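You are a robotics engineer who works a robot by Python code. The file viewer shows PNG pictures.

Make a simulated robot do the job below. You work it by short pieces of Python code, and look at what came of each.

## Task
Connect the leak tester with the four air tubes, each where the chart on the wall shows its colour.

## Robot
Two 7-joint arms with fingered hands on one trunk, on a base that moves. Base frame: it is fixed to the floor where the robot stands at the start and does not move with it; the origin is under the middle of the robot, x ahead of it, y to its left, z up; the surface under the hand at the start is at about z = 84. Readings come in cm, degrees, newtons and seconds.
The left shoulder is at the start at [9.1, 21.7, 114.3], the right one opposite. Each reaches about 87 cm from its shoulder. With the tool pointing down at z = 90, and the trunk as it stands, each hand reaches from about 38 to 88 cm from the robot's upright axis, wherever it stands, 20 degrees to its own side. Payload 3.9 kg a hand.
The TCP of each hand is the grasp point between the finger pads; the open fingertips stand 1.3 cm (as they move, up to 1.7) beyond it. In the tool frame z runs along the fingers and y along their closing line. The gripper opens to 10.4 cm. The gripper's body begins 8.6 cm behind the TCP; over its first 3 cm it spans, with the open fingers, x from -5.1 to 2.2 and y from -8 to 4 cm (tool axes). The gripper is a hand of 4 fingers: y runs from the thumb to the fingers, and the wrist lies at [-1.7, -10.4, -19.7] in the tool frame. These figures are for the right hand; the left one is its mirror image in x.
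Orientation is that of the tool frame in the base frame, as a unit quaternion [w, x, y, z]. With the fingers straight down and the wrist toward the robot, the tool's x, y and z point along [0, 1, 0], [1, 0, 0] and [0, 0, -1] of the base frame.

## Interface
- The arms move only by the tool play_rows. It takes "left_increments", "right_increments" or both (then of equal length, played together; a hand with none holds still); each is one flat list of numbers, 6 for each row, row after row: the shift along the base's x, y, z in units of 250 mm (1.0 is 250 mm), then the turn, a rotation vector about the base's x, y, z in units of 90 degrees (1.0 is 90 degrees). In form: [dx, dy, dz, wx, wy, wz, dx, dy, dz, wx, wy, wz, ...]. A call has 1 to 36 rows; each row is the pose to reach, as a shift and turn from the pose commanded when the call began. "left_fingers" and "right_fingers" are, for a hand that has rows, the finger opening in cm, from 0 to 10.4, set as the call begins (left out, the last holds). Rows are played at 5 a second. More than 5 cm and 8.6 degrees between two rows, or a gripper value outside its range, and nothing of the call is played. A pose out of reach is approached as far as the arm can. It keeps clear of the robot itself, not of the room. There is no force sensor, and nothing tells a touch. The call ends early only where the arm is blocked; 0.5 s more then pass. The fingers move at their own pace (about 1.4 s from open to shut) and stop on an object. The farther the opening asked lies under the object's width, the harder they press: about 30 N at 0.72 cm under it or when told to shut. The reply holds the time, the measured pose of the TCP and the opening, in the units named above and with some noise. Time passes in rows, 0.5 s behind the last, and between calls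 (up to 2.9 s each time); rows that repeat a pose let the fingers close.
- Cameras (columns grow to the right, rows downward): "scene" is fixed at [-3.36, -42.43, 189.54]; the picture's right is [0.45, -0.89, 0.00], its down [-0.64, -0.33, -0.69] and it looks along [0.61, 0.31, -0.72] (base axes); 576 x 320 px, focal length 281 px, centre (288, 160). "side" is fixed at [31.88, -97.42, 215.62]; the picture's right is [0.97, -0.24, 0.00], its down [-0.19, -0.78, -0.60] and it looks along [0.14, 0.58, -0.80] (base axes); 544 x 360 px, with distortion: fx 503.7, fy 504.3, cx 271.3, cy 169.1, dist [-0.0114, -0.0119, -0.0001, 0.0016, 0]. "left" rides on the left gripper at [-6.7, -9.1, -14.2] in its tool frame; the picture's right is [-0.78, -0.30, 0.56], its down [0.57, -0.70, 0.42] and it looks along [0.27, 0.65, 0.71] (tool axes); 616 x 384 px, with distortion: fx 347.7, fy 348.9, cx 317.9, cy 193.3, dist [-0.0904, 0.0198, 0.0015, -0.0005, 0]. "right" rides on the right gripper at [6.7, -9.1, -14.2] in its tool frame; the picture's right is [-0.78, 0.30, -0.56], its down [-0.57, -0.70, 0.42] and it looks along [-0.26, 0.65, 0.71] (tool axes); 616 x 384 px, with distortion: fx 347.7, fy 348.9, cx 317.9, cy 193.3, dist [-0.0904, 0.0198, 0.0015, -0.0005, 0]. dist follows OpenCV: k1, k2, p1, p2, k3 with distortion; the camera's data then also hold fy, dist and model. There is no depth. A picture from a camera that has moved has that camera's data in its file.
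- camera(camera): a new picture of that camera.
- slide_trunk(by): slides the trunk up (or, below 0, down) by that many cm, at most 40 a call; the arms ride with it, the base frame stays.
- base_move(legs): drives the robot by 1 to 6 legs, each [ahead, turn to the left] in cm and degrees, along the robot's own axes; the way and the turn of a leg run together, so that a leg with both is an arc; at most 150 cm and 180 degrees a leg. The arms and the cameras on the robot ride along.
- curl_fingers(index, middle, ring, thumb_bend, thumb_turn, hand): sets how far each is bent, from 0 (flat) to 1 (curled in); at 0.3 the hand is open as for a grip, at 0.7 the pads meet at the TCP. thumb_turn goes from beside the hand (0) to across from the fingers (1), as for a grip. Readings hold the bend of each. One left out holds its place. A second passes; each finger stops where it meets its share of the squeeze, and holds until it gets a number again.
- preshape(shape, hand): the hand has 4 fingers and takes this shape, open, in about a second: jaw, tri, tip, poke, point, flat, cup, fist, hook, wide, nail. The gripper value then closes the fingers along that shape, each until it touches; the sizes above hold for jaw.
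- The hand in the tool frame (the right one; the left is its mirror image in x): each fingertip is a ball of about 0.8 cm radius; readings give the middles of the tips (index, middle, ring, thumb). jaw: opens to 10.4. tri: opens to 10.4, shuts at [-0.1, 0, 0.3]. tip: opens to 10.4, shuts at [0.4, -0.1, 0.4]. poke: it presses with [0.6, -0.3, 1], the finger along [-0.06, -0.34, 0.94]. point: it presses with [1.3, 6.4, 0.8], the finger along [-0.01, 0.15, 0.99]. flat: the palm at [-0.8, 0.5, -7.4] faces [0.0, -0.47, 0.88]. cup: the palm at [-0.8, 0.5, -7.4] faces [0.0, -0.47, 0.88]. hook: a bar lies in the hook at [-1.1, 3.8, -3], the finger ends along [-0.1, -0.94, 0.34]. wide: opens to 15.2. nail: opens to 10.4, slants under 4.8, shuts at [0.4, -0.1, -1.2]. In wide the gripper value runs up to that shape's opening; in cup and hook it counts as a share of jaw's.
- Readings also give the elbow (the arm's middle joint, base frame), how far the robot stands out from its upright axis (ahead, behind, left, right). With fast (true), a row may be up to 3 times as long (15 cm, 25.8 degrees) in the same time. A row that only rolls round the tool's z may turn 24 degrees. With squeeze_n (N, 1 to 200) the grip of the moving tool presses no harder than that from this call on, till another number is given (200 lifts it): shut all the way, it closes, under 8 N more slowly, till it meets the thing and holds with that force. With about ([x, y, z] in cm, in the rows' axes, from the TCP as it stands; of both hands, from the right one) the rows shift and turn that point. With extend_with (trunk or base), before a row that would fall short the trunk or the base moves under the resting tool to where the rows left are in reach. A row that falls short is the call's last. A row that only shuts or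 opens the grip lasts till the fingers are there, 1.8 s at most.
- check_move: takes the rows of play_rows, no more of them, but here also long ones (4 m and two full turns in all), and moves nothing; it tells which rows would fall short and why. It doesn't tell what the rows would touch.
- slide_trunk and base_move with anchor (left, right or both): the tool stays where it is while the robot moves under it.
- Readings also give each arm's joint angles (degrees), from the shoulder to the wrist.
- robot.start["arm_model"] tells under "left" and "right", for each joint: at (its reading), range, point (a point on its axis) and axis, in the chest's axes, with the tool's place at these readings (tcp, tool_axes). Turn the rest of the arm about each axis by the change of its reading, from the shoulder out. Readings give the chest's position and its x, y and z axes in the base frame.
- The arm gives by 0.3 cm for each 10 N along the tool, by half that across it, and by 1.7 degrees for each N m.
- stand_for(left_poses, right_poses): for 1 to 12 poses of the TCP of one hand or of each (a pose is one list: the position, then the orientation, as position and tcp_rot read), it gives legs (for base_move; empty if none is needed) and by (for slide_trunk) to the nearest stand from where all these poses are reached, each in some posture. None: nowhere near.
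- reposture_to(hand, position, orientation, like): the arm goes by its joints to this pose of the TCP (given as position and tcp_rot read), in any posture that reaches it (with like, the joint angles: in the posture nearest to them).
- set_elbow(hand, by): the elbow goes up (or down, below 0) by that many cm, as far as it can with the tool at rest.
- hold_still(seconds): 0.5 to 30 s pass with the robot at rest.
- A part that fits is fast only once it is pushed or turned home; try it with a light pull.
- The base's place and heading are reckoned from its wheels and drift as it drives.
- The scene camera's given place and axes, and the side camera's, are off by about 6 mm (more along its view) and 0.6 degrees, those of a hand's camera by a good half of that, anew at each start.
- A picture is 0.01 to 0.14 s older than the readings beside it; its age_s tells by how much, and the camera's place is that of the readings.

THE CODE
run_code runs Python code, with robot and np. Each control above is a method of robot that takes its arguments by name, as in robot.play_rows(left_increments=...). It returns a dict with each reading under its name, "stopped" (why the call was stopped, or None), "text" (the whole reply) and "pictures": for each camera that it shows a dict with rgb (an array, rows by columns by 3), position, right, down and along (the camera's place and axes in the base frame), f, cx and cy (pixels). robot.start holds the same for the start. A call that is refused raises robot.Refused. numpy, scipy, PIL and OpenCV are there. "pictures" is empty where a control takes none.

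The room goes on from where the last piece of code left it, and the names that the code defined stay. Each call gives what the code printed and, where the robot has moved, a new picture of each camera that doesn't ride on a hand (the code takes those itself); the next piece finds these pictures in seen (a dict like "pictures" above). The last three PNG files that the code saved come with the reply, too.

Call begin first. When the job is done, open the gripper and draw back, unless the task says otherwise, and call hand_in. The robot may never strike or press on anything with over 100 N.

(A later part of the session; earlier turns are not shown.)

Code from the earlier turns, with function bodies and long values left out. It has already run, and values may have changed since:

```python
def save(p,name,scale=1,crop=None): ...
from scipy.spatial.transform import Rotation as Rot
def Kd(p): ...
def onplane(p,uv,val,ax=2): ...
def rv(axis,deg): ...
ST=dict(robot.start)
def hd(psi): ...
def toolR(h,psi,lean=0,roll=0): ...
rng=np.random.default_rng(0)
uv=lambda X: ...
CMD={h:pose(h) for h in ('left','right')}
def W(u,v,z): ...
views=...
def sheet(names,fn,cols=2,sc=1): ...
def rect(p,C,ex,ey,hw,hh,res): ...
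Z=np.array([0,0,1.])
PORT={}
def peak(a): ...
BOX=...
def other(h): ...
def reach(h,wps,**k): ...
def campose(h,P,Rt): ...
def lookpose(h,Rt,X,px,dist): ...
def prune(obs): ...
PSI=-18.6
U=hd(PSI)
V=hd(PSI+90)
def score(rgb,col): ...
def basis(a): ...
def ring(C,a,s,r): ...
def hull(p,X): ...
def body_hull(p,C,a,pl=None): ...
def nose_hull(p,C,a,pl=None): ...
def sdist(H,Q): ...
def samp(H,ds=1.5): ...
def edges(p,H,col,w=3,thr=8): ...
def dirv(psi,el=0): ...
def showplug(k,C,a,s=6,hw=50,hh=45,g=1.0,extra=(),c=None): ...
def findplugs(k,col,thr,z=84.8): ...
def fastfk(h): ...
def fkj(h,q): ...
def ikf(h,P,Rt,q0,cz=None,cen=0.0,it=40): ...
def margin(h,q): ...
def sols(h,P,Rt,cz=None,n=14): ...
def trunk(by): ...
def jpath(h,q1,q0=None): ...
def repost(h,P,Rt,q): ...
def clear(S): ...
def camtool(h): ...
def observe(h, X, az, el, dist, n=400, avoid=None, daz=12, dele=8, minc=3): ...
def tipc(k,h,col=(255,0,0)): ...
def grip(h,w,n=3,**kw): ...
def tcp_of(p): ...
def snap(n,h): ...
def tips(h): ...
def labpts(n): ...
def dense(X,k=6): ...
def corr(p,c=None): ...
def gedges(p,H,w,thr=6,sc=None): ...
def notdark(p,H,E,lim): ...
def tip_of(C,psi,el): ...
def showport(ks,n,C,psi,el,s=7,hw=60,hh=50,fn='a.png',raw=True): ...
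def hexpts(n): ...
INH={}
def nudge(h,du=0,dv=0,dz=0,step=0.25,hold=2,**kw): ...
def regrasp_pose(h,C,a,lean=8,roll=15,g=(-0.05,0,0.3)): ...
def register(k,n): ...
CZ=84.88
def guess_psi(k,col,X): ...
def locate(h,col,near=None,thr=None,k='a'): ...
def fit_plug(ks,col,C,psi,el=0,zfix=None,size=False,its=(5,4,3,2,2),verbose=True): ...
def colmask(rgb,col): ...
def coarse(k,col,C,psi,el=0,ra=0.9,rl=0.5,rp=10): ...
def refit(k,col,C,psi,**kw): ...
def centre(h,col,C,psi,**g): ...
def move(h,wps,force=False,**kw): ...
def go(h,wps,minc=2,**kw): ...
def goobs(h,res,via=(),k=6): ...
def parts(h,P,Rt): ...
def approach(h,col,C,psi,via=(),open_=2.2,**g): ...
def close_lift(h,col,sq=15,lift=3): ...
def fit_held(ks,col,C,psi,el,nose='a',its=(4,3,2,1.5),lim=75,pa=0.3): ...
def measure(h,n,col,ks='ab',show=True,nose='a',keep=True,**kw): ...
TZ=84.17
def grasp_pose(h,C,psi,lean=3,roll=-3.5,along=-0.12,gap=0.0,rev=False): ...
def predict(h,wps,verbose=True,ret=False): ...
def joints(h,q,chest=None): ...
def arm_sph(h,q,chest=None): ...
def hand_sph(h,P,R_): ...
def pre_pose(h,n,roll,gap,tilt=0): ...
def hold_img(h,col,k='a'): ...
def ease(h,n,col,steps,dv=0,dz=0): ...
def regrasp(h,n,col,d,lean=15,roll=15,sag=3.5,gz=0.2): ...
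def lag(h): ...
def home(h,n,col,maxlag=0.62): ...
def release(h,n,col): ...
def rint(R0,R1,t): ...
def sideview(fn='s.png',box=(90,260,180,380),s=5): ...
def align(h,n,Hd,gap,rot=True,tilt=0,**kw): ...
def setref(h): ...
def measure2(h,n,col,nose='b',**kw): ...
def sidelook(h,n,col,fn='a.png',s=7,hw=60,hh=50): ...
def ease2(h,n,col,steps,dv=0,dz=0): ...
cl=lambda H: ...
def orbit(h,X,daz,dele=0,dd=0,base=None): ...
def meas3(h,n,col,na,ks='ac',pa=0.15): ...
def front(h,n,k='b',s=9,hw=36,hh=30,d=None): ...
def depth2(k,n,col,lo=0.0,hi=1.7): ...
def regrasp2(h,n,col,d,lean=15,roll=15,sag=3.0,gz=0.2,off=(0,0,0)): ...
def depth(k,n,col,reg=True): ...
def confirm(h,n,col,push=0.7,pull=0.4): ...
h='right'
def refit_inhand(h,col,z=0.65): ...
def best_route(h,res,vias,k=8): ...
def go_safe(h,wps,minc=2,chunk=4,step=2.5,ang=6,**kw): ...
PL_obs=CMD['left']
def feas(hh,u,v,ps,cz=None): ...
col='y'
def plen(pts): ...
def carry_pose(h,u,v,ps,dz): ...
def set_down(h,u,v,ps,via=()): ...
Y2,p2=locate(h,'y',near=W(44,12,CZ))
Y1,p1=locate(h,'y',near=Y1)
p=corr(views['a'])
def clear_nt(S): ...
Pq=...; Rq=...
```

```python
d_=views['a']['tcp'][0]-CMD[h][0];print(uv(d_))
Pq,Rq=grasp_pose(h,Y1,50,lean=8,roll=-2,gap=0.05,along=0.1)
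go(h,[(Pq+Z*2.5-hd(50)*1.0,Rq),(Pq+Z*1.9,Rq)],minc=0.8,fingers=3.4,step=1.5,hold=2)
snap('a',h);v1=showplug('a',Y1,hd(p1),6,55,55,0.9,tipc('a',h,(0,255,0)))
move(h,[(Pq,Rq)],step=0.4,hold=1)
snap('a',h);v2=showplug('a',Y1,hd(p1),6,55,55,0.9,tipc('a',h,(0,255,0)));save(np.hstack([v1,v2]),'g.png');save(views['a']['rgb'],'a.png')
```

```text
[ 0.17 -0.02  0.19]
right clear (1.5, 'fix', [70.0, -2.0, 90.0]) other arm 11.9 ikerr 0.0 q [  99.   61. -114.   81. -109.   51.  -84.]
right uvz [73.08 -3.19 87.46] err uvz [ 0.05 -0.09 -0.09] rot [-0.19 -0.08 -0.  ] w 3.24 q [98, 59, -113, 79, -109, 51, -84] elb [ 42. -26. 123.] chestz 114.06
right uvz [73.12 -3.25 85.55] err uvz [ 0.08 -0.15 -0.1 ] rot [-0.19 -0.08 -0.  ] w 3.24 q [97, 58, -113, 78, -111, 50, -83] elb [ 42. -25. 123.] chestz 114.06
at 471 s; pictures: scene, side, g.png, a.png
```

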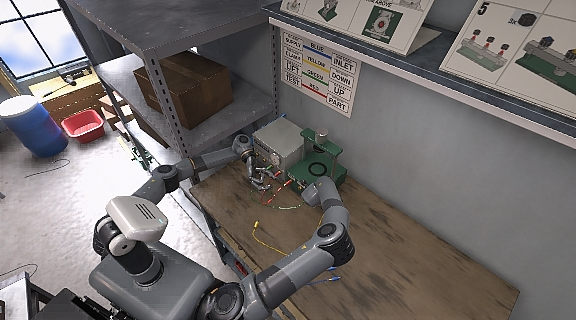

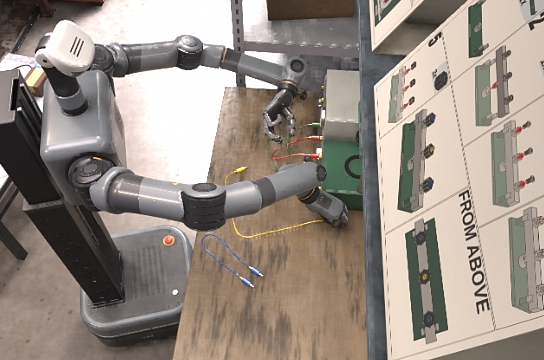

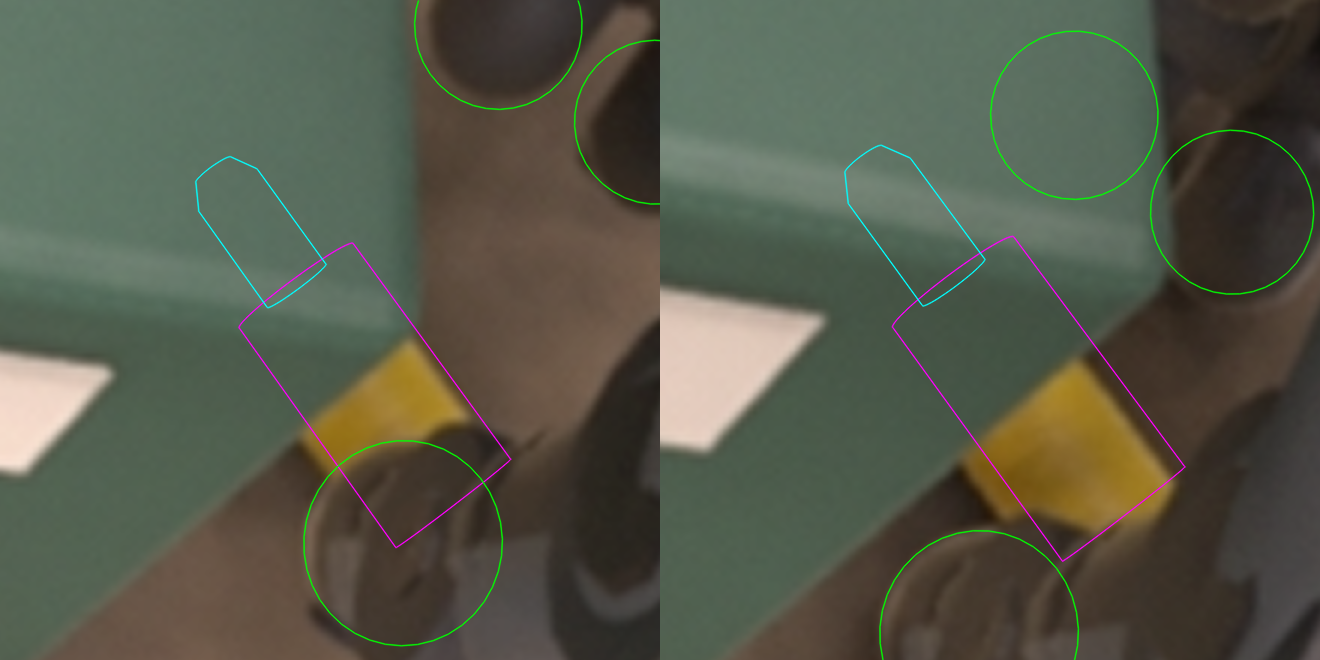

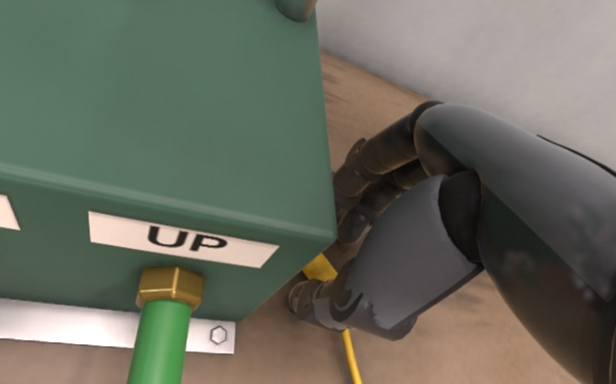

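```python
grip(h,0,9,squeeze_n=8)
P0,R0=CMD[h]
move(h,[(P0+W(-0.6,-2,0.1),R0)],step=0.4)
print(ST['right_fingertips'])
snap('a',h);Pt,R_=views['a']['tcp'];v1=showplug('a',Pt+R_@np.array([0,0,0.7]),R_[:,0],6,55,55,0.9)
if ST['right_gripper_width']>0.3:
    Rn=rv(Z,-25)@R0
    go(h,[(P0+W(-4,-5,0.15),R0),(P0+W(-11,-7.5,0.15),Rn)],step=0.9,ang=3,minc=1,hold=1)
snap('a',h);Pt,R_=views['a']['tcp'];v2=showplug('a',Pt+R_@np.array([0,0,0.7]),R_[:,0],6,55,55,0.9);save(np.hstack([v1,v2]),'g.png');sideview(box=(90,350,170,380),s=4)
```

```text
right uvz [73.11 -3.12 85.82] err uvz [ 0.08 -0.03  0.17] rot [-0.19 -0.09  0.05] w 0.77 q [97, 58, -113, 78, -111, 50, -83] elb [ 42. -25. 123.] chestz 114.06
[[0.82, 1.16, 0.4], [-1.13, 0.71, 0.33], [-3.0, -0.63, -6.26], [-0.03, -1.35, 0.34]] [0.68, 0.7, 1.0, 0.66, 1.0]
right uvz [72.43 -5.18 85.74] err uvz [ 0.   -0.08 -0.01] rot [-0.19 -0.09  0.05] w 0.77 q [97, 61, -114, 82, -112, 49, -82] elb [ 42. -27. 123.] chestz 114.06
[[0.81, 1.14, 0.38], [-1.18, 0.79, 0.46], [-3.1, -0.51, -6.18], [-0.07, -1.34, 0.22]]
right clear (3.2, 'table', [71.0, -7.0, 89.0]) other arm 13.4 ikerr 0.0 q [ 102.   71. -117.  105. -117.   71.  -50.]
right uvz [ 62.01 -10.69  85.87] err uvz [-0.02 -0.1   0.07] rot [-0.32 -0.21  0.31] w 0.77 q [102, 69, -118, 104, -116, 70, -50] elb [ 40. -30. 125.] chestz 114.24
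at 479 s; pictures: scene, side, g.png, s.png
```

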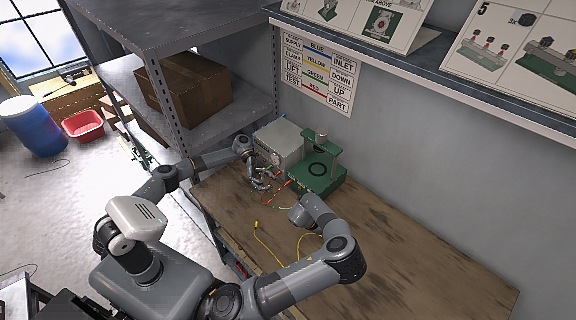

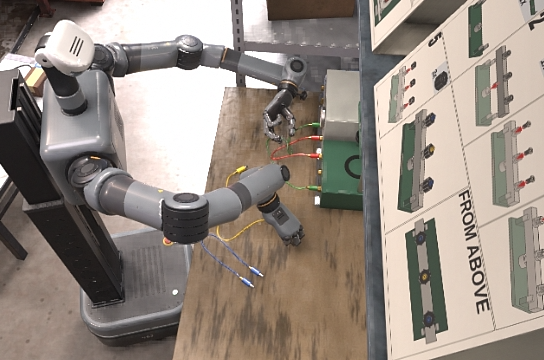

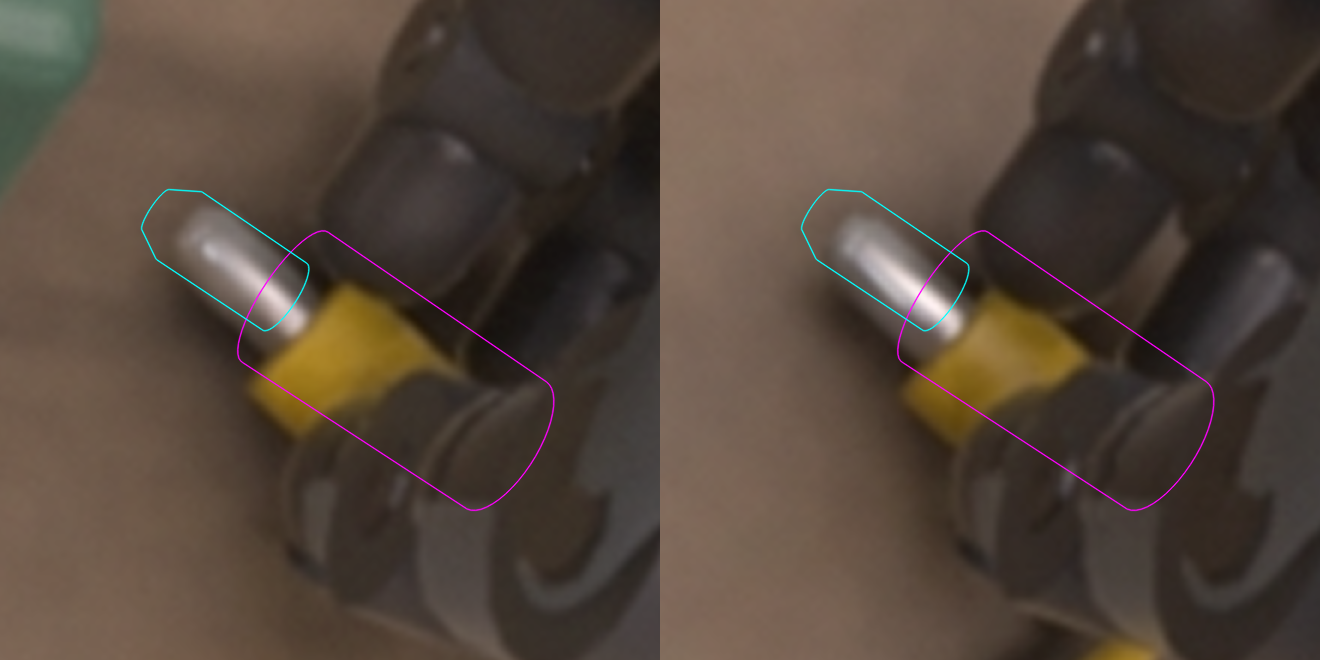

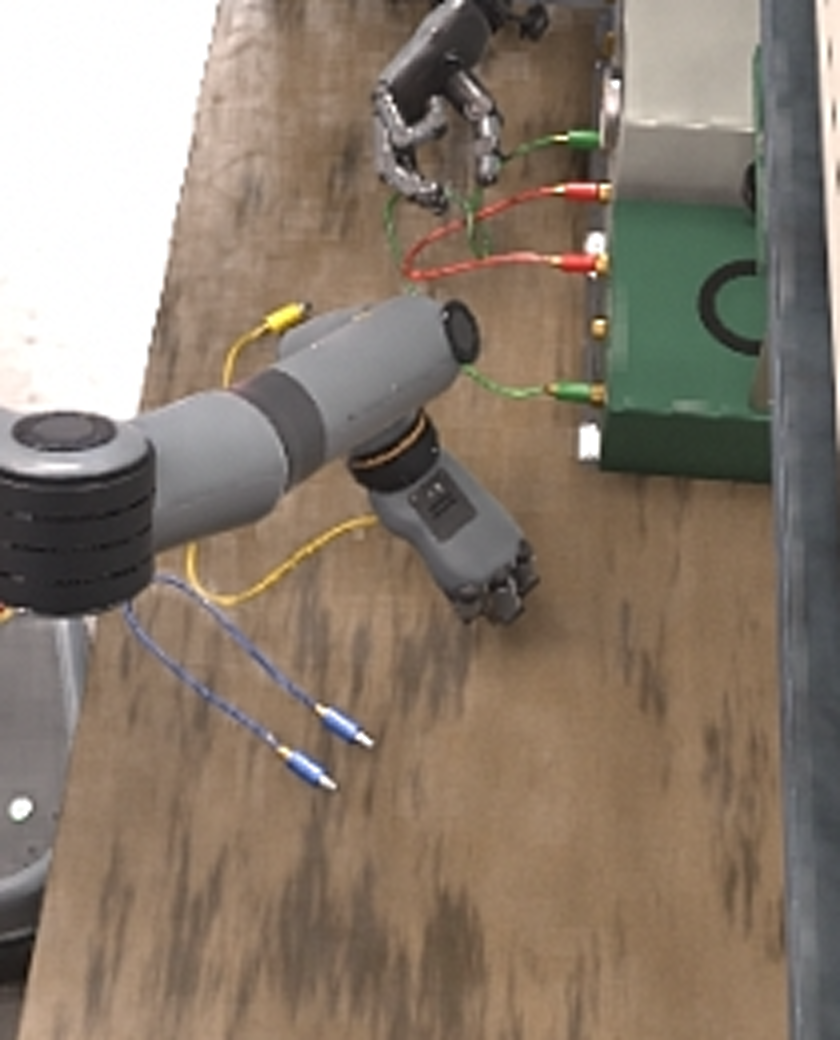

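```python
nudge(h,0,0,-0.1,quiet=True);grip(h,2.6,3)
P0,R0=CMD[h];Yg=P0.copy();Yg[2]=CZ
move(h,[(P0+Z*3,R0)],step=0.8,quiet=True);move(h,[(P0+Z*5-hd(25)*3.5,R0)],step=1.5,hold=2)
Y1,p1=locate(h,'y',near=Yg);save(showplug('a',Y1,hd(p1),6,50,50,0.9),'g.png');save(views['a']['rgb'],'a.png')
Pg,Rg=grasp_pose(h,Y1,p1,lean=2,roll=-3,gap=-0.1);parts(h,Pg,Rg)
```

```text
right uvz [ 61.97 -10.68  85.58] err uvz [-0.06 -0.09 -0.12] rot [ 0.16 -0.06  0.01] w 2.76 q [102, 69, -118, 104, -116, 70, -50] elb [ 40. -30. 125.] chestz 114.24
[[0.9, 2.05, 0.42], [-1.14, 2.04, 0.38], [-2.97, -0.69, -5.47], [-0.08, -2.18, 0.23]] [0.6, 0.6, 0.95, 0.59, 1.0]
right uvz [ 59.55 -12.95  90.69] err uvz [ 0.06  0.06 -0.01] rot [ 0.16 -0.06  0.01] w 2.72 q [109, 80, -118, 114, -115, 75, -54] elb [ 36. -35. 128.] chestz 114.24
a y [235.72 267.9 ] 832 [ 61.75 -10.58  84.88]
y uvz [ 61.74 -10.56  84.88] psi 10.8 el -0.0 n [66] med 0.24
q [ 100.   62. -117.   95. -106.   81.  -47.] e 0.00 arm (10.9, 'table', [56.0, -6.0, 100.0]) upper hand (6.0, 'table', [60.0, -14.0, 92.0])
at 484 s; pictures: scene, side, g.png, a.png
```

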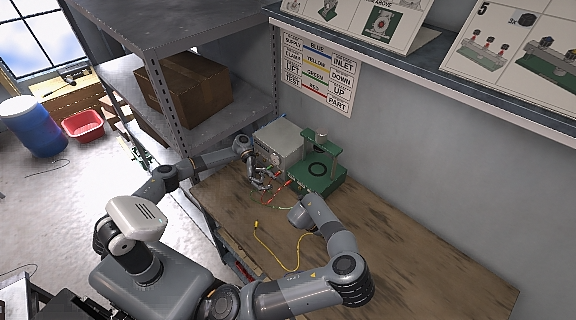

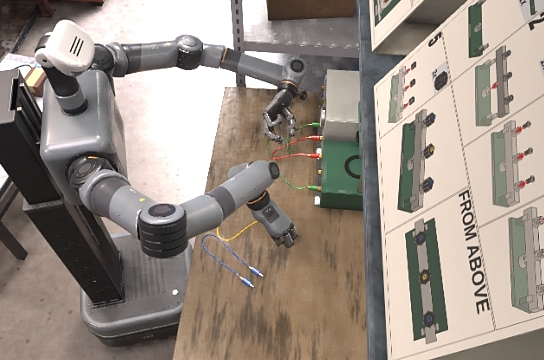

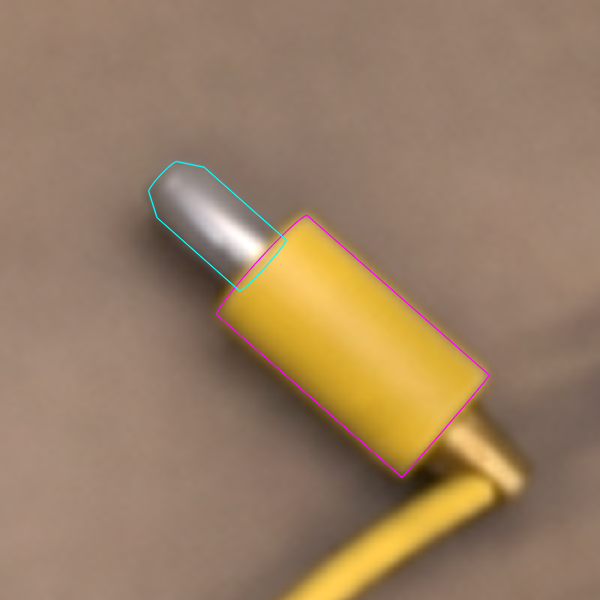

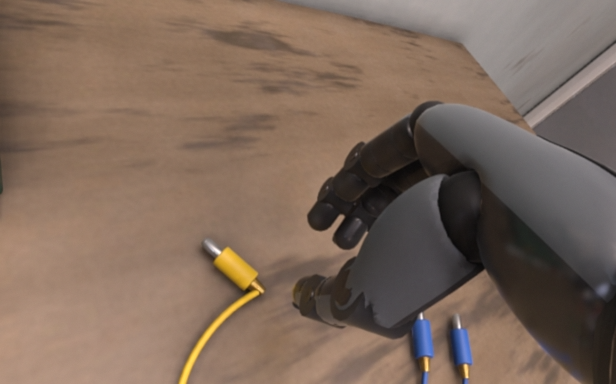

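```python
Y1,p1=approach(h,'y',Y1,p1,lean=2,roll=-3,gap=-0.1,along=-0.12,open_=2.2)
```

```text
right clear (3.2, 'table', [59.0, -12.0, 89.0]) other arm 14.0 ikerr 0.0 q [ 103.   68. -117.  102. -106.   84.  -46.]
right uvz [ 59.46 -12.1   87.65] err uvz [ 0.02 -0.15  0.11] rot [ 0.31 -0.01 -0.16] w 2.16 q [104, 66, -118, 101, -105, 83, -46] elb [ 40. -29. 126.] chestz 114.15
y uvz [ 61.61 -10.46  84.88] psi 10.9 el -0.0 n [74] med 0.1
right uvz [ 61.97 -10.38  85.42] err uvz [0.09 0.13 0.08] rot [ 0.2  -0.06 -0.07] w 2.15 q [100, 61, -116, 94, -105, 81, -47] elb [ 42. -27. 124.] chestz 114.15
in tool (array([-0.18, -0.23,  0.6 ]), array([1.  , 0.  , 0.04])) tips z [85.25 85.17 85.08] [[0.86, 1.92, 0.37], [-1.11, 1.77, 0.37], [-2.97, -0.69, -5.47], [-0.02, -1.83, 0.32]]
at 488 s; pictures: scene, side, g.png
```

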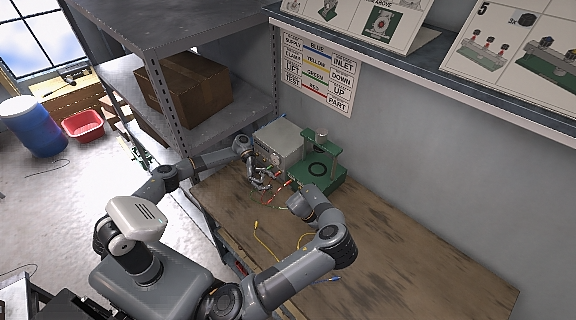

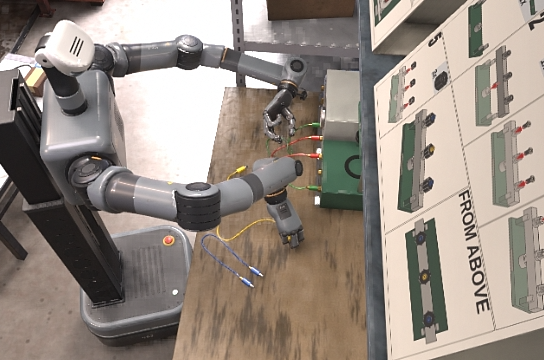

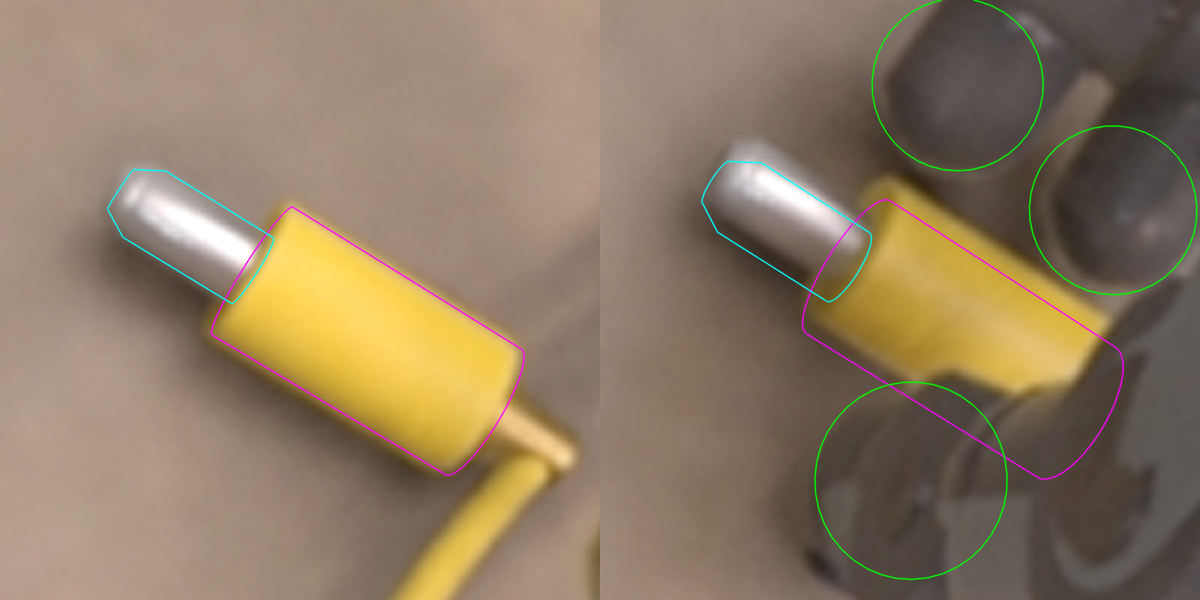

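```python
INH[h]=(np.array([-0.13,-0.1,0.62]),INH[h][1])
nudge(h,0,0,-0.08);close_lift(h,'y',sq=10,lift=2.5)
```

```text
right uvz [ 61.98 -10.35  85.41] err uvz [0.1  0.16 0.15] rot [ 0.2  -0.06 -0.07] w 2.25 q [100, 61, -116, 93, -105, 81, -47] elb [ 42. -27. 124.] chestz 114.15
right uvz [ 61.96 -10.36  85.37] err uvz [0.08 0.15 0.11] rot [ 0.11  0.15 -0.07] w 0.95 q [100, 61, -116, 93, -105, 81, -47] elb [ 42. -27. 124.] chestz 114.15
[[0.78, 1.17, 0.32], [-1.05, 1.22, 0.3], [-2.97, -0.53, -6.43], [0.01, -1.23, 0.3]] [0.67, 0.67, 1.0, 0.67, 1.0]
right uvz [ 61.98 -10.48  85.78] err uvz [0.1  0.03 0.02] rot [ 0.11  0.15 -0.07] w 0.87 q [101, 61, -116, 94, -105, 81, -48] elb [ 41. -27. 125.] chestz 114.15
[[0.78, 1.17, 0.32], [-1.05, 1.22, 0.3], [-3.02, -0.42, -6.47], [0.02, -1.32, 0.32]]
right uvz [ 61.88 -10.63  87.78] err uvz [ 0.   -0.12  0.02] rot [ 0.15  0.05 -0.07] w 0.81 q [103, 63, -116, 95, -104, 83, -49] elb [ 41. -27. 126.] chestz 114.15
[[0.78, 1.17, 0.32], [-1.05, 1.22, 0.3], [-3.02, -0.42, -6.47], [0.02, -1.32, 0.32]]
at 494 s; pictures: scene, side, h.png
```

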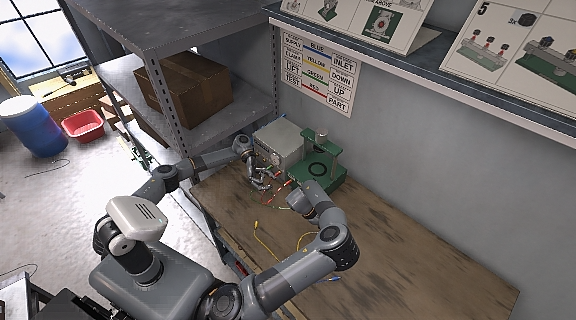

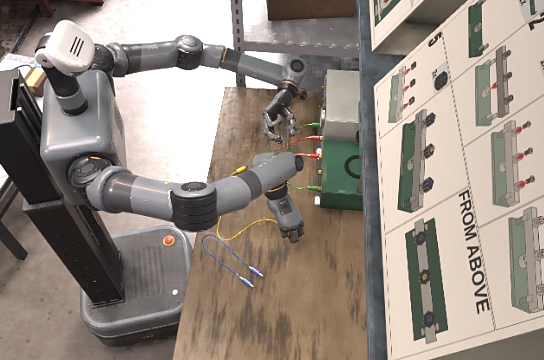

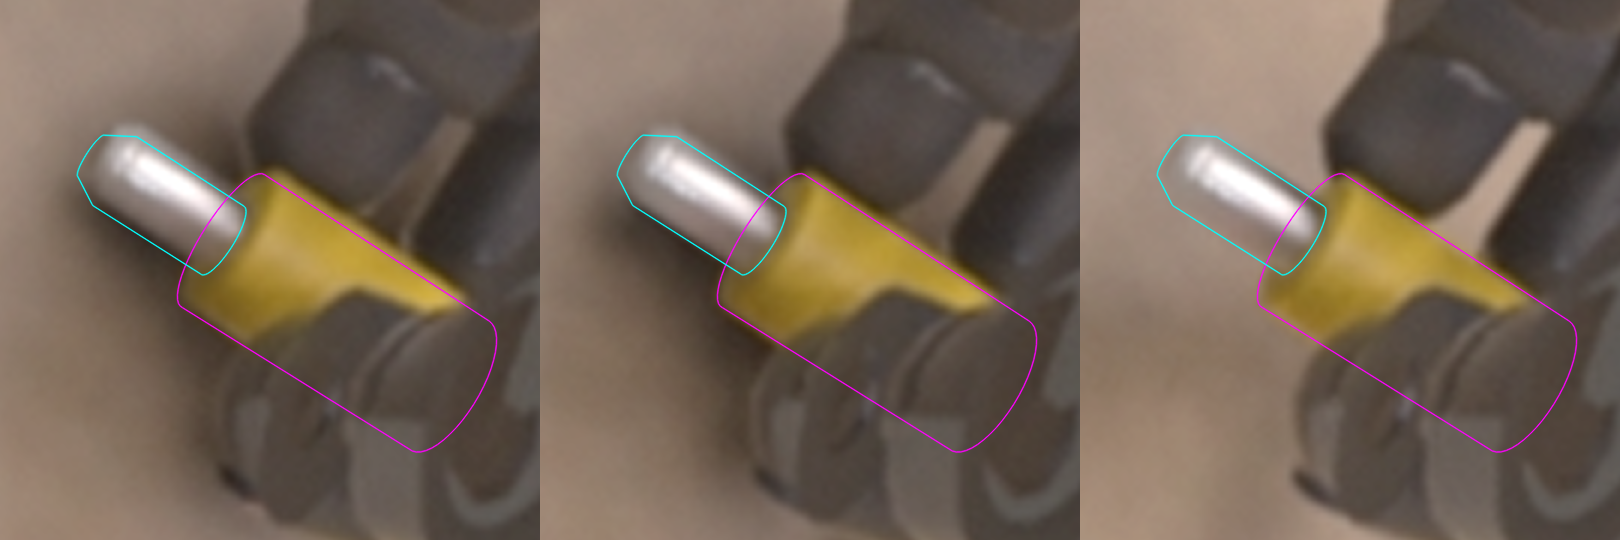

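```python
n='DOWN';Pp,Rp=pre_pose(h,n,10,2.9,3);parts(h,Pp+U*3.6,Rp)
qd,_=ikf(h,Pp,Rp,ST[h+'_joint angles'],it=80)
a_=dirv(PSI,3);Pr,Rr=regrasp_pose(h,PORT[n]+U*0.7-a_*2.675,a_,lean=14,roll=10,g=(0,0,0.2));qr,_=ikf(h,Pr,Rr,qd,it=80)
Sr=hand_sph(h,Pp,Rp)+arm_sph(h,qd)+hand_sph(h,Pr,Rr)+arm_sph(h,qr)
def sep(S1,S2): return min(np.linalg.norm(c1-c2)-r1-r2 for c1,r1 in S1 for c2,r2 in S2)
for dv in (2,4,6):
  for daz,de in ((0,3),(6,3),(0,8),(6,8),(12,6)):
    base=(PL_obs[0]+V*dv,PL_obs[1]);Pq,Rq=orbit('left',PORT['UP']+V*dv,daz,de,0,base=base)
    q,e=ikf('left',Pq,Rq,ST['left_joint angles'],it=80);S=hand_sph('left',Pq,Rq)
    print(dv,daz,de,uv(Pq).round(),'e %.2f'%e,q.round(),clear(arm_sph('left',q)),clear(S),'sep %.1f'%sep(S+arm_sph('left',q),Sr))
```

```text
q [  96.   26. -104.   41.  -83.   95.  -39.] e 0.00 arm (4.5, 'bridge', [69.0, 12.0, 113.0]) upper hand (2.7, 'fix', [66.0, 6.0, 96.0])
2 0 3 [58. 18. 99.] e 0.00 [ 71.  34. -74.  42. -25.  96. -27.] (2.8, 'rack', [36.0, 42.0, 106.0]) (5.3, 'tester', [63.0, 37.0, 98.0]) sep 1.3
2 6 3 [57. 17. 99.] e 0.01 [ 66.  42. -70.  59. -26.  84. -21.] (1.7, 'rack', [34.0, 43.0, 106.0]) (6.8, 'rack', [56.0, 38.0, 107.0]) sep 1.2
2 0 8 [ 58.  17. 100.] e 0.01 [ 74.  35. -75.  44. -27.  95. -22.] (3.1, 'rack', [37.0, 41.0, 108.0]) (5.1, 'tester', [63.0, 36.0, 100.0]) sep -0.1
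2 6 8 [ 57.  16. 100.] e 0.00 [ 70.  42. -72.  60. -28.  83. -16.] (1.9, 'rack', [34.0, 43.0, 108.0]) (8.2, 'tester', [60.0, 35.0, 100.0]) sep -0.1
2 12 6 [56. 15. 99.] e 0.00 [ 65.  47. -69.  71. -28.  72. -13.] (2.3, 'rack', [32.0, 44.0, 107.0]) (9.1, 'rack', [53.0, 35.0, 108.0]) sep 0.7
4 0 3 [58. 20. 99.] e 0.01 [ 71.  34. -74.  39. -25.  99. -28.] (2.0, 'rack', [58.0, 43.0, 100.0]) (3.6, 'rack', [59.0, 41.0, 107.0]) sep 2.6
4 6 3 [57. 19. 99.] e 0.00 [ 66.  42. -71.  57. -26.  86. -22.] (1.2, 'rack', [33.0, 44.0, 106.0]) (4.8, 'rack', [56.0, 40.0, 107.0]) sep 2.3
4 0 8 [ 58.  19. 100.] e 0.01 [ 74.  35. -75.  41. -27.  98. -24.] (2.4, 'rack', [37.0, 42.0, 109.0]) (5.1, 'tester', [63.0, 38.0, 100.0]) sep 1.2
4 6 8 [ 57.  18. 100.] e 0.00 [ 70.  43. -72.  58. -28.  86. -17.] (1.2, 'rack', [34.0, 44.0, 108.0]) (6.3, 'rack', [56.0, 38.0, 110.0]) sep 0.9
4 12 6 [56. 17. 99.] e 0.00 [ 65.  48. -69.  70. -28.  75. -14.] (1.5, 'rack', [36.0, 44.0, 106.0]) (7.1, 'rack', [53.0, 37.0, 108.0]) sep 1.4
6 0 3 [58. 22. 99.] e 0.00 [ 72.  34. -75.  35. -24. 103. -30.] (0.0, 'rack', [58.0, 45.0, 100.0]) (1.6, 'rack', [59.0, 43.0, 107.0]) sep 4.2
6 6 3 [57. 21. 99.] e 0.00 [ 67.  43. -71.  54. -25.  89. -23.] (0.4, 'rack', [38.0, 45.0, 105.0]) (2.8, 'rack', [56.0, 42.0, 107.0]) sep 3.7
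6 0 8 [ 58.  21. 100.] e 0.00 [ 74.  35. -76.  38. -27. 101. -25.] (1.2, 'rack', [59.0, 44.0, 103.0]) (3.2, 'rack', [60.0, 41.0, 110.0]) sep 2.8
6 6 8 [ 57.  20. 100.] e 0.01 [ 70.  43. -72.  55. -27.  88. -19.] (0.6, 'rack', [34.0, 45.0, 108.0]) (4.3, 'rack', [56.0, 40.0, 110.0]) sep 2.3
6 12 6 [56. 19. 99.] e 0.00 [ 65.  49. -69.  68. -28.  77. -16.] (0.5, 'rack', [35.0, 45.0, 106.0]) (5.1, 'rack', [53.0, 39.0, 108.0]) sep 2.5
at 494 s; pictures: none, as the robot has not moved
```

```python
av=[(W(58,26,88),3),(W(55,20,86),4),(W(50,15,86),3),(W(64,24,89),2.5),(W(64,17,89),2.5),(W(64,30,89),2.5)]
res=observe('left',PORT[n]-U*1.0,114,24,29,n=9000,avoid=av+[(c,r-1.2) for c,r in Sr],daz=14,dele=14,minc=3)
for i,r in enumerate(res[:12]): print(i,uv(r[1]).round(),r[3].round(),'az %.0f el %.0f d %.0f'%r[4:7],r[7].round(),clear(arm_sph('left',r[3])),predict('left',[(r[1],r[2])],verbose=False))
```

```text
obs cost -0.5 [53. 16. 98.] [ 67.  59. -71.  91. -42.  57.  -6.] az 125 el 26 d 32 [534. 298.]
obs cost -0.4 [ 51.  18. 101.] [ 40.  57. -52.  93. -31.  56. -66.] az 121 el 20 d 33 [523.  78.]
obs cost -0.1 [53. 18. 98.] [ 56.  63. -65.  97. -42.  46. -24.] az 124 el 21 d 33 [493. 239.]
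0 [53. 16. 98.] [ 67.  59. -71.  91. -42.  57.  -6.] az 125 el 26 d 32 [534. 298.] (3.1, 'rack', [36.0, 42.0, 109.0]) (1.9, np.float64(13.143908567481338), np.float64(0.007173014110036592))
1 [ 51.  18. 101.] [ 40.  57. -52.  93. -31.  56. -66.] az 121 el 20 d 33 [523.  78.] (3.0, 'rack', [34.0, 43.0, 98.0]) (1.5, np.float64(13.818265837802803), np.float64(0.0020280536823120547))
2 [53. 18. 98.] [ 56.  63. -65.  97. -42.  46. -24.] az 124 el 21 d 33 [493. 239.] (3.1, 'rack', [32.0, 44.0, 105.0]) (1.5, np.float64(13.945583796244106), np.float64(0.004246485417606321))
3 [ 63.  25. 104.] [ 37.  44. -43.  82. -25.  37. -70.] az 111 el 16 d 34 [285.  63.] (4.3, 'rack', [33.0, 42.0, 95.0]) (1.0, np.float64(13.967993125866487), np.float64(0.002223494197957402))
4 [ 58.  21. 100.] [ 42.  53. -53.  86. -26.  45. -45.] az 117 el 13 d 33 [423. 138.] (3.0, 'rack', [36.0, 42.0, 97.0]) (1.3, np.float64(14.076076868864492), np.float64(0.0016881427176656926))
5 [ 63.  26. 103.] [ 37.  47. -45.  87. -23.  28. -47.] az 115 el 13 d 34 [319.  52.] (4.7, 'rack', [32.0, 42.0, 96.0]) (0.9, np.float64(14.196012407666808), np.float64(0.0023946447087477623))
6 [52. 15. 98.] [ 64.  60. -68.  94. -55.  54. -46.] az 124 el 36 d 31 [531. 162.] (3.3, 'rack', [35.0, 42.0, 108.0]) (1.8, np.float64(12.846237043409038), np.float64(0.0004705139681698901))
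7 [ 53.  20. 102.] [ 30.  56. -45. 101. -26.  40. -59.] az 125 el 15 d 34 [473.  79.] (4.9, 'table', [39.0, 37.0, 94.0]) (1.6, np.float64(13.914967887034413), np.float64(0.004943166610879093))
8 [50. 15. 99.] [ 56.  61. -62.  96. -52.  54. -61.] az 126 el 35 d 31 [535. 100.] (3.2, 'rack', [33.0, 43.0, 106.0]) (1.9, np.float64(12.818332054312412), np.float64(0.000331117849394355))
9 [54. 18. 98.] [ 73.  65. -76.  98. -58.  48.  -5.] az 127 el 31 d 34 [463. 272.] (3.6, 'rack', [35.0, 42.0, 112.0]) (1.5, np.float64(13.800106836280941), np.float64(0.0073656511491388054))
10 [ 52.  17. 101.] [  37.   54.  -47.   94.  -43.   46. -101.] az 124 el 31 d 34 [363.  62.] (3.8, 'rack', [34.0, 42.0, 97.0]) (1.6, np.float64(13.544950430658938), np.float64(0.0007042705729985209))
11 [ 53.  19. 100.] [ 48.  62. -60.  96. -28.  48. -18.] az 127 el 15 d 34 [520. 236.] (3.1, 'rack', [35.0, 42.0, 101.0]) (1.7, np.float64(14.134278269790473), np.float64(0.004634334553403997))
at 494 s; pictures: none, as the robot has not moved
```

```python
def camview(h,P,Rt,X):
    pc,Rct=camtool(h);c=P+Rt@pc;Rcam=Rt@Rct;x=Rcam.T@(X-c);K,d=Kd(views[h[0]+'1']);xy=x[:2]/x[2];r2=xy@xy;px=K[:2,2]+K[0,0]*xy*(1+d[0]*r2+d[1]*r2*r2)
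    w=uv(c-X);D=np.linalg.norm(c-X);return px,np.degrees(np.arctan2(w[1],w[0])),np.degrees(np.arcsin(w[2]/D)),D
def arr(S): return np.array([c for c,r in S]),np.array([r for c,r in S])
def refine_obs(h,X,So,az,el,dmax,iters=2500,start=None,want=3.5):
    Co,ro=arr(So);P,Rt=start or CMD[h];q0=np.array(ST[h+'_joint angles'])
    def cost(P,Rt):
        px,a,e,D=camview(h,P,Rt,X);x=px[0] if h=='right' else 630-px[0]
        pen=max(0,70-x)/20+max(0,x-250)/20+max(0,60-px[1])/20+max(0,px[1]-315)/20+max(0,az[0]-a)/3+max(0,a-az[1])/3+max(0,el[0]-e)/2+max(0,e-el[1])/2+max(0,D-dmax)
        if pen>4: return 99,None
        q,er=ikf(h,P,Rt,q0,it=40);S=hand_sph(h,P,Rt)+arm_sph(h,q);c=clear(S)[0];C_,r_=arr(S)
        mo=(np.linalg.norm(C_[:,None]-Co[None],axis=2)-r_[:,None]-ro[None]).min()
        return pen+er*10+max(0,want-c)*1.5+max(0,want-mo)+D*0.08+max(0,12-margin(h,q))*0.1,(round(c,1),round(mo,1),px.round(),round(a),round(e),round(D),q.round())
    best,info=cost(P,Rt)
    for i in range(iters):
        s=rng.choice([0.3,1,2.]);pc=P+Rt@camtool(h)[0];D=Rot.from_rotvec(rng.normal(size=3)*np.radians(3*s)).as_matrix()
        P2=pc+D@(P-pc)+rng.normal(size=3)*0.8*s;R2=D@Rt;c,inf=cost(P2,R2)
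        if c<best: best,info,P,Rt=c,inf,P2,R2
    print('cost %.2f'%best,uv(P).round(),info);return P,Rt
Po,Ro=refine_obs('left',PORT[n]-U*1.0,Sr+av,(98,120),(14,30),33);predict('left',[(Po,Ro)])
```

```text
cost 2.18 [57. 18. 96.] (3.6, np.float64(3.5), array([550., 314.]), 100, 15, 27, array([ 71.,  31., -76.,  37., -27., 102., -34.]))
left clear (3.6, 'rack', [37.0, 41.0, 106.0]) other arm 15.7 ikerr 0.01 q [ 71.  31. -76.  37. -27. 102. -34.]
at 494 s; pictures: none, as the robot has not moved
```

```python
go_safe('left',[(Po,Ro)],minc=2.4,chunk=2,step=1.5,ang=4)
R0=CMD[h][1]
wp=[(W(61,-6,92.5),rint(R0,Rp,0.3)),(W(62,2,93),rint(R0,Rp,0.7)),(W(62.8,9,92.5),Rp),(Pp,Rp)]
go(h,wp,step=1.2,ang=4,hold=3)
Hd=measure(h,n,col,nose='ab',its=(5,4,3,2,1.5),pa=0.1);print(ST['right_fingertips']);sheet(['a','b'],'sheet.png')
```

```text
left arm (2.5, 'rack', [36.0, 42.0, 105.0]) elb [ 26.  39. 108.]
left uvz [56.52 18.25 96.22] err uvz [-0.13  0.01 -0.06] rot [-0.21  0.21 -0.21] w 2.56 q [70, 33, -75, 40, -27, 101, -34] elb [ 26.  39. 108.] chestz 114.15
right clear (4.0, 'table', [62.0, -9.0, 90.0]) other arm 3.8 ikerr 0.0 q [  98.   31. -104.   54.  -82.   94.  -32.]
right uvz [63.04 10.27 89.6 ] err uvz [-0.08 -0.07  0.06] rot [-0.06 -0.19  0.21] w 0.95 q [98, 29, -104, 53, -82, 94, -32] elb [ 43. -11. 120.] chestz 114.12
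reg a DOWN graz 4 px [-1.74  1.3 ] off uvz [-0.04 -0.09  0.04] n [72] med 0.49
reg b DOWN graz 14 px [0.84 0.31] off uvz [-0.04 -0.01  0.01] n [65, 69] med 0.39
held uvz [62.95 10.47 88.93] yaw -1.6 el 2.9 n [(20, 19), (22, 31)] med 0.20
TIP-PORT [-2.99 -0.16 -0.02] in tool [-0.21 -0.05  0.68] [1.   0.03 0.04] tcp(cam)-cmd [0.03 0.05 0.03]
[[0.74, 1.26, 0.24], [-1.05, 1.22, 0.3], [-3.02, -0.42, -6.47], [0.0, -1.25, 0.28]]
at 500 s; pictures: scene, side, a.png, sheet.png
```

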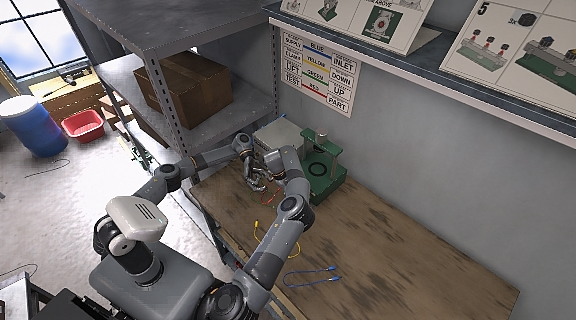

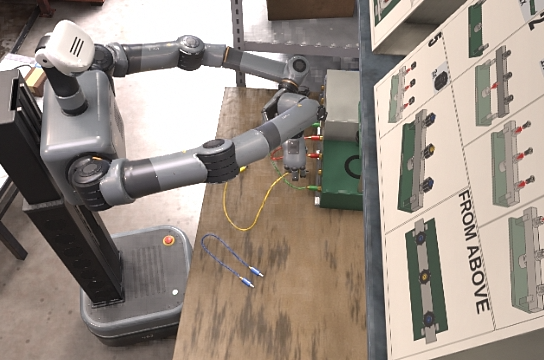

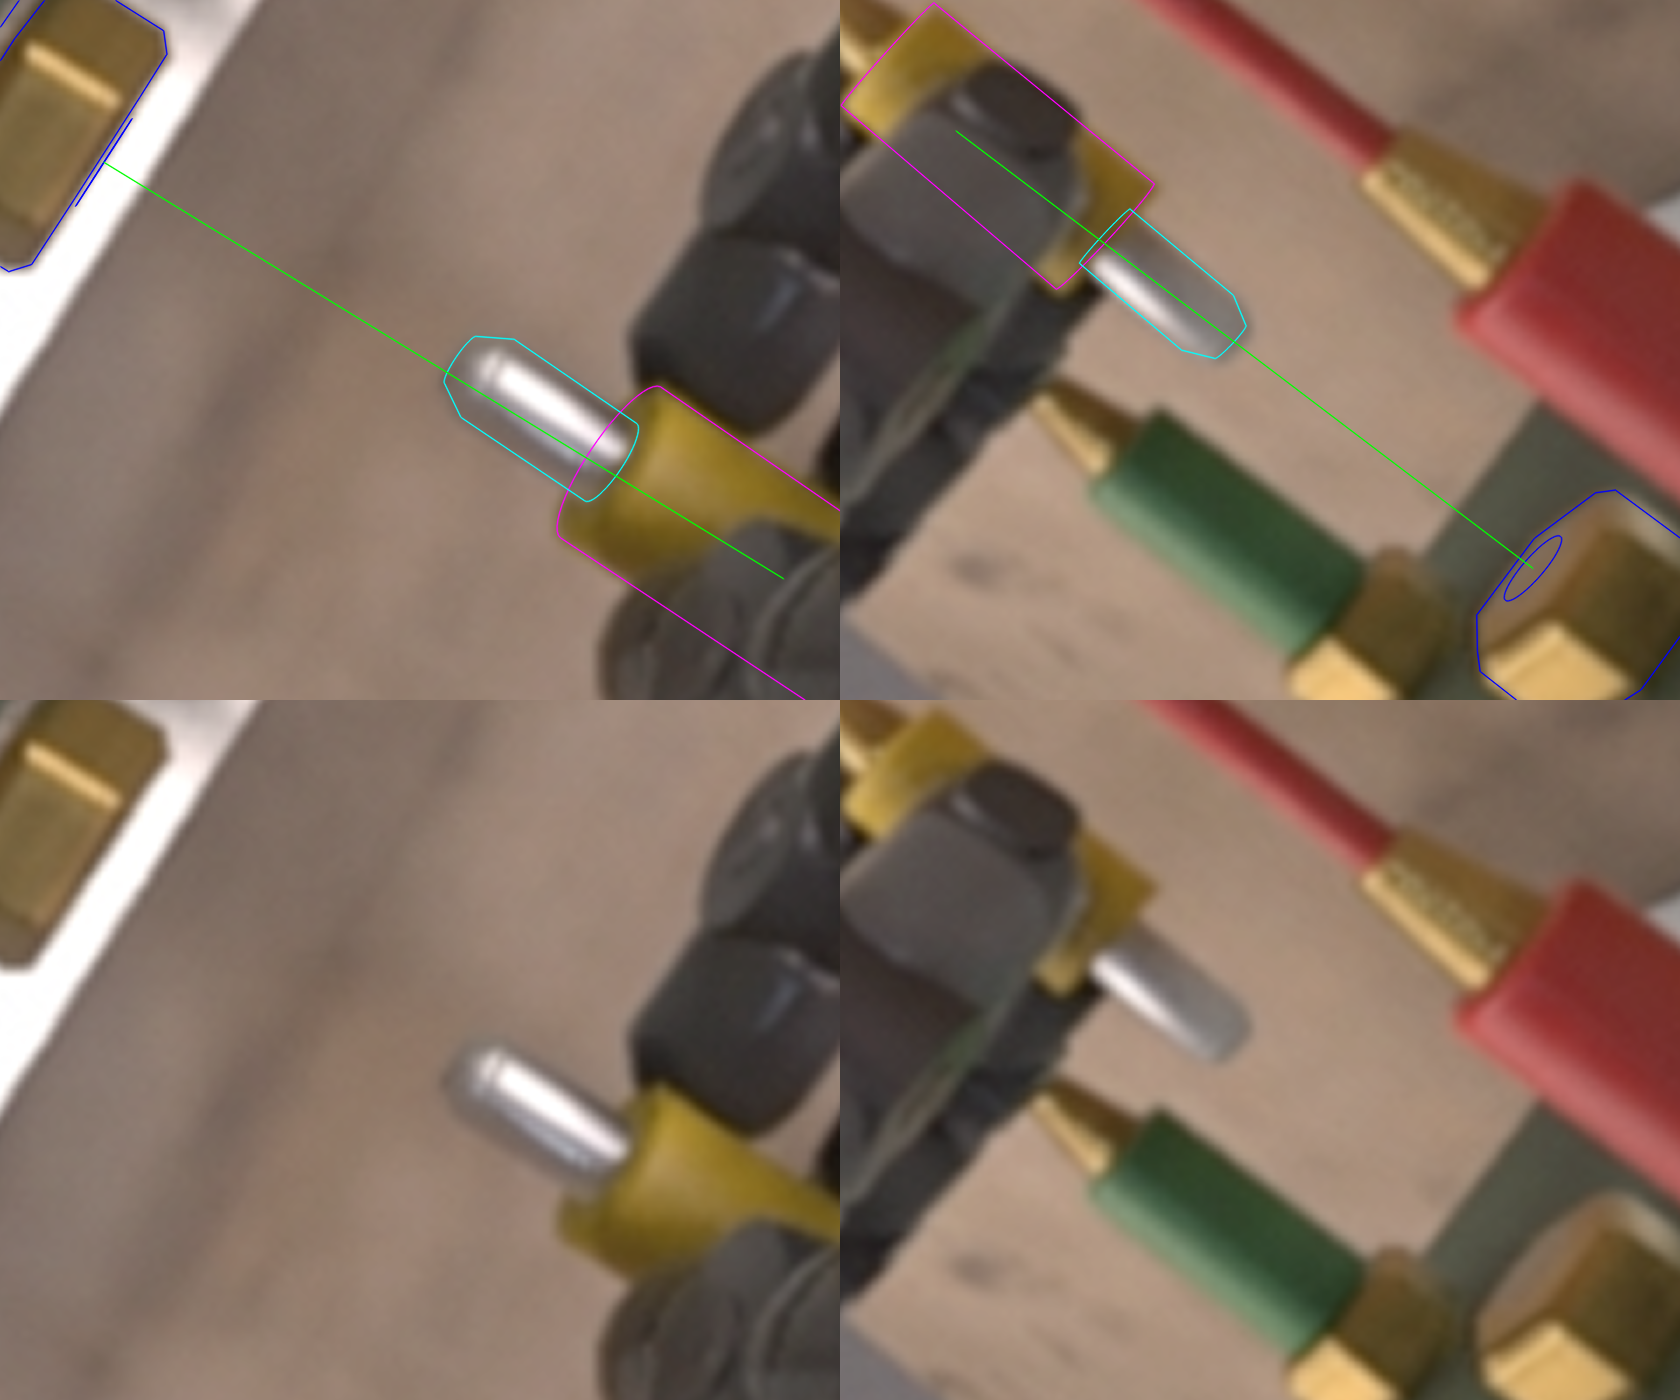

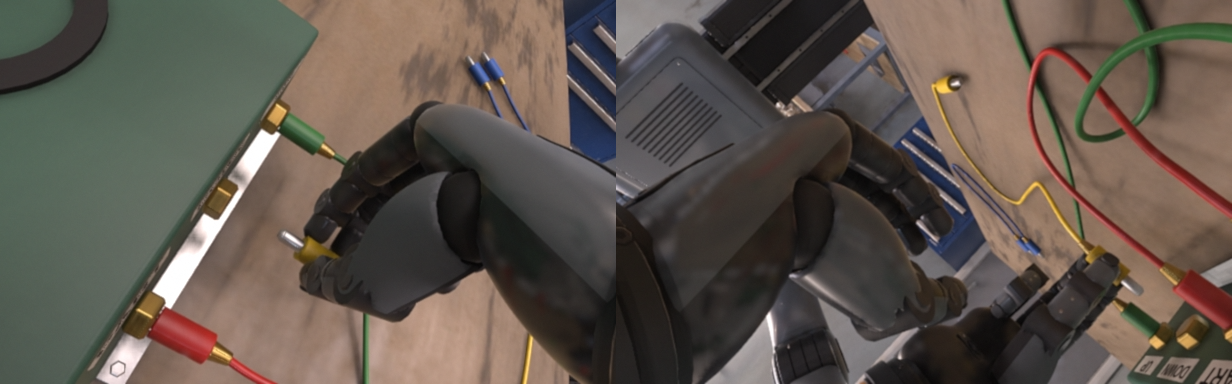

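```python
align(h,n,Hd,1.2,tilt=2);parts(h,CMD[h][0]+U*2,CMD[h][1])
Hd=measure(h,n,col,nose='ab',its=(4,3,2,1.5),pa=0.1)
```

```text
right uvz [64.92 10.43 89.53] err uvz [ 0.01  0.01 -0.07] rot [ 0.02 -0.26 -0.18] w 0.95 q [97, 27, -104, 46, -82, 94, -38] elb [ 43. -10. 119.] chestz 114.12
q [  96.   26. -104.   40.  -82.   94.  -42.] e 0.00 arm (4.3, 'bridge', [69.0, 12.0, 113.0]) upper hand (2.5, 'fix', [67.0, 6.0, 96.0])
reg a DOWN graz -3 px [-1.9   0.25] off uvz [-0.07 -0.06  0.03] n [73] med 0.18
reg b DOWN graz 14 px [0.94 0.44] off uvz [-0.05 -0.01  0.01] n [61, 69] med 0.35
held uvz [64.8  10.53 88.93] yaw 0.5 el 2.2 n [(9, 20), (24, 36)] med 0.15
TIP-PORT [-1.14  0.01 -0.04] in tool [-0.19 -0.09  0.65] [1.   0.02 0.03] tcp(cam)-cmd [ 0.11 -0.04 -0.06]
at 501 s; pictures: scene, side, a.png
```

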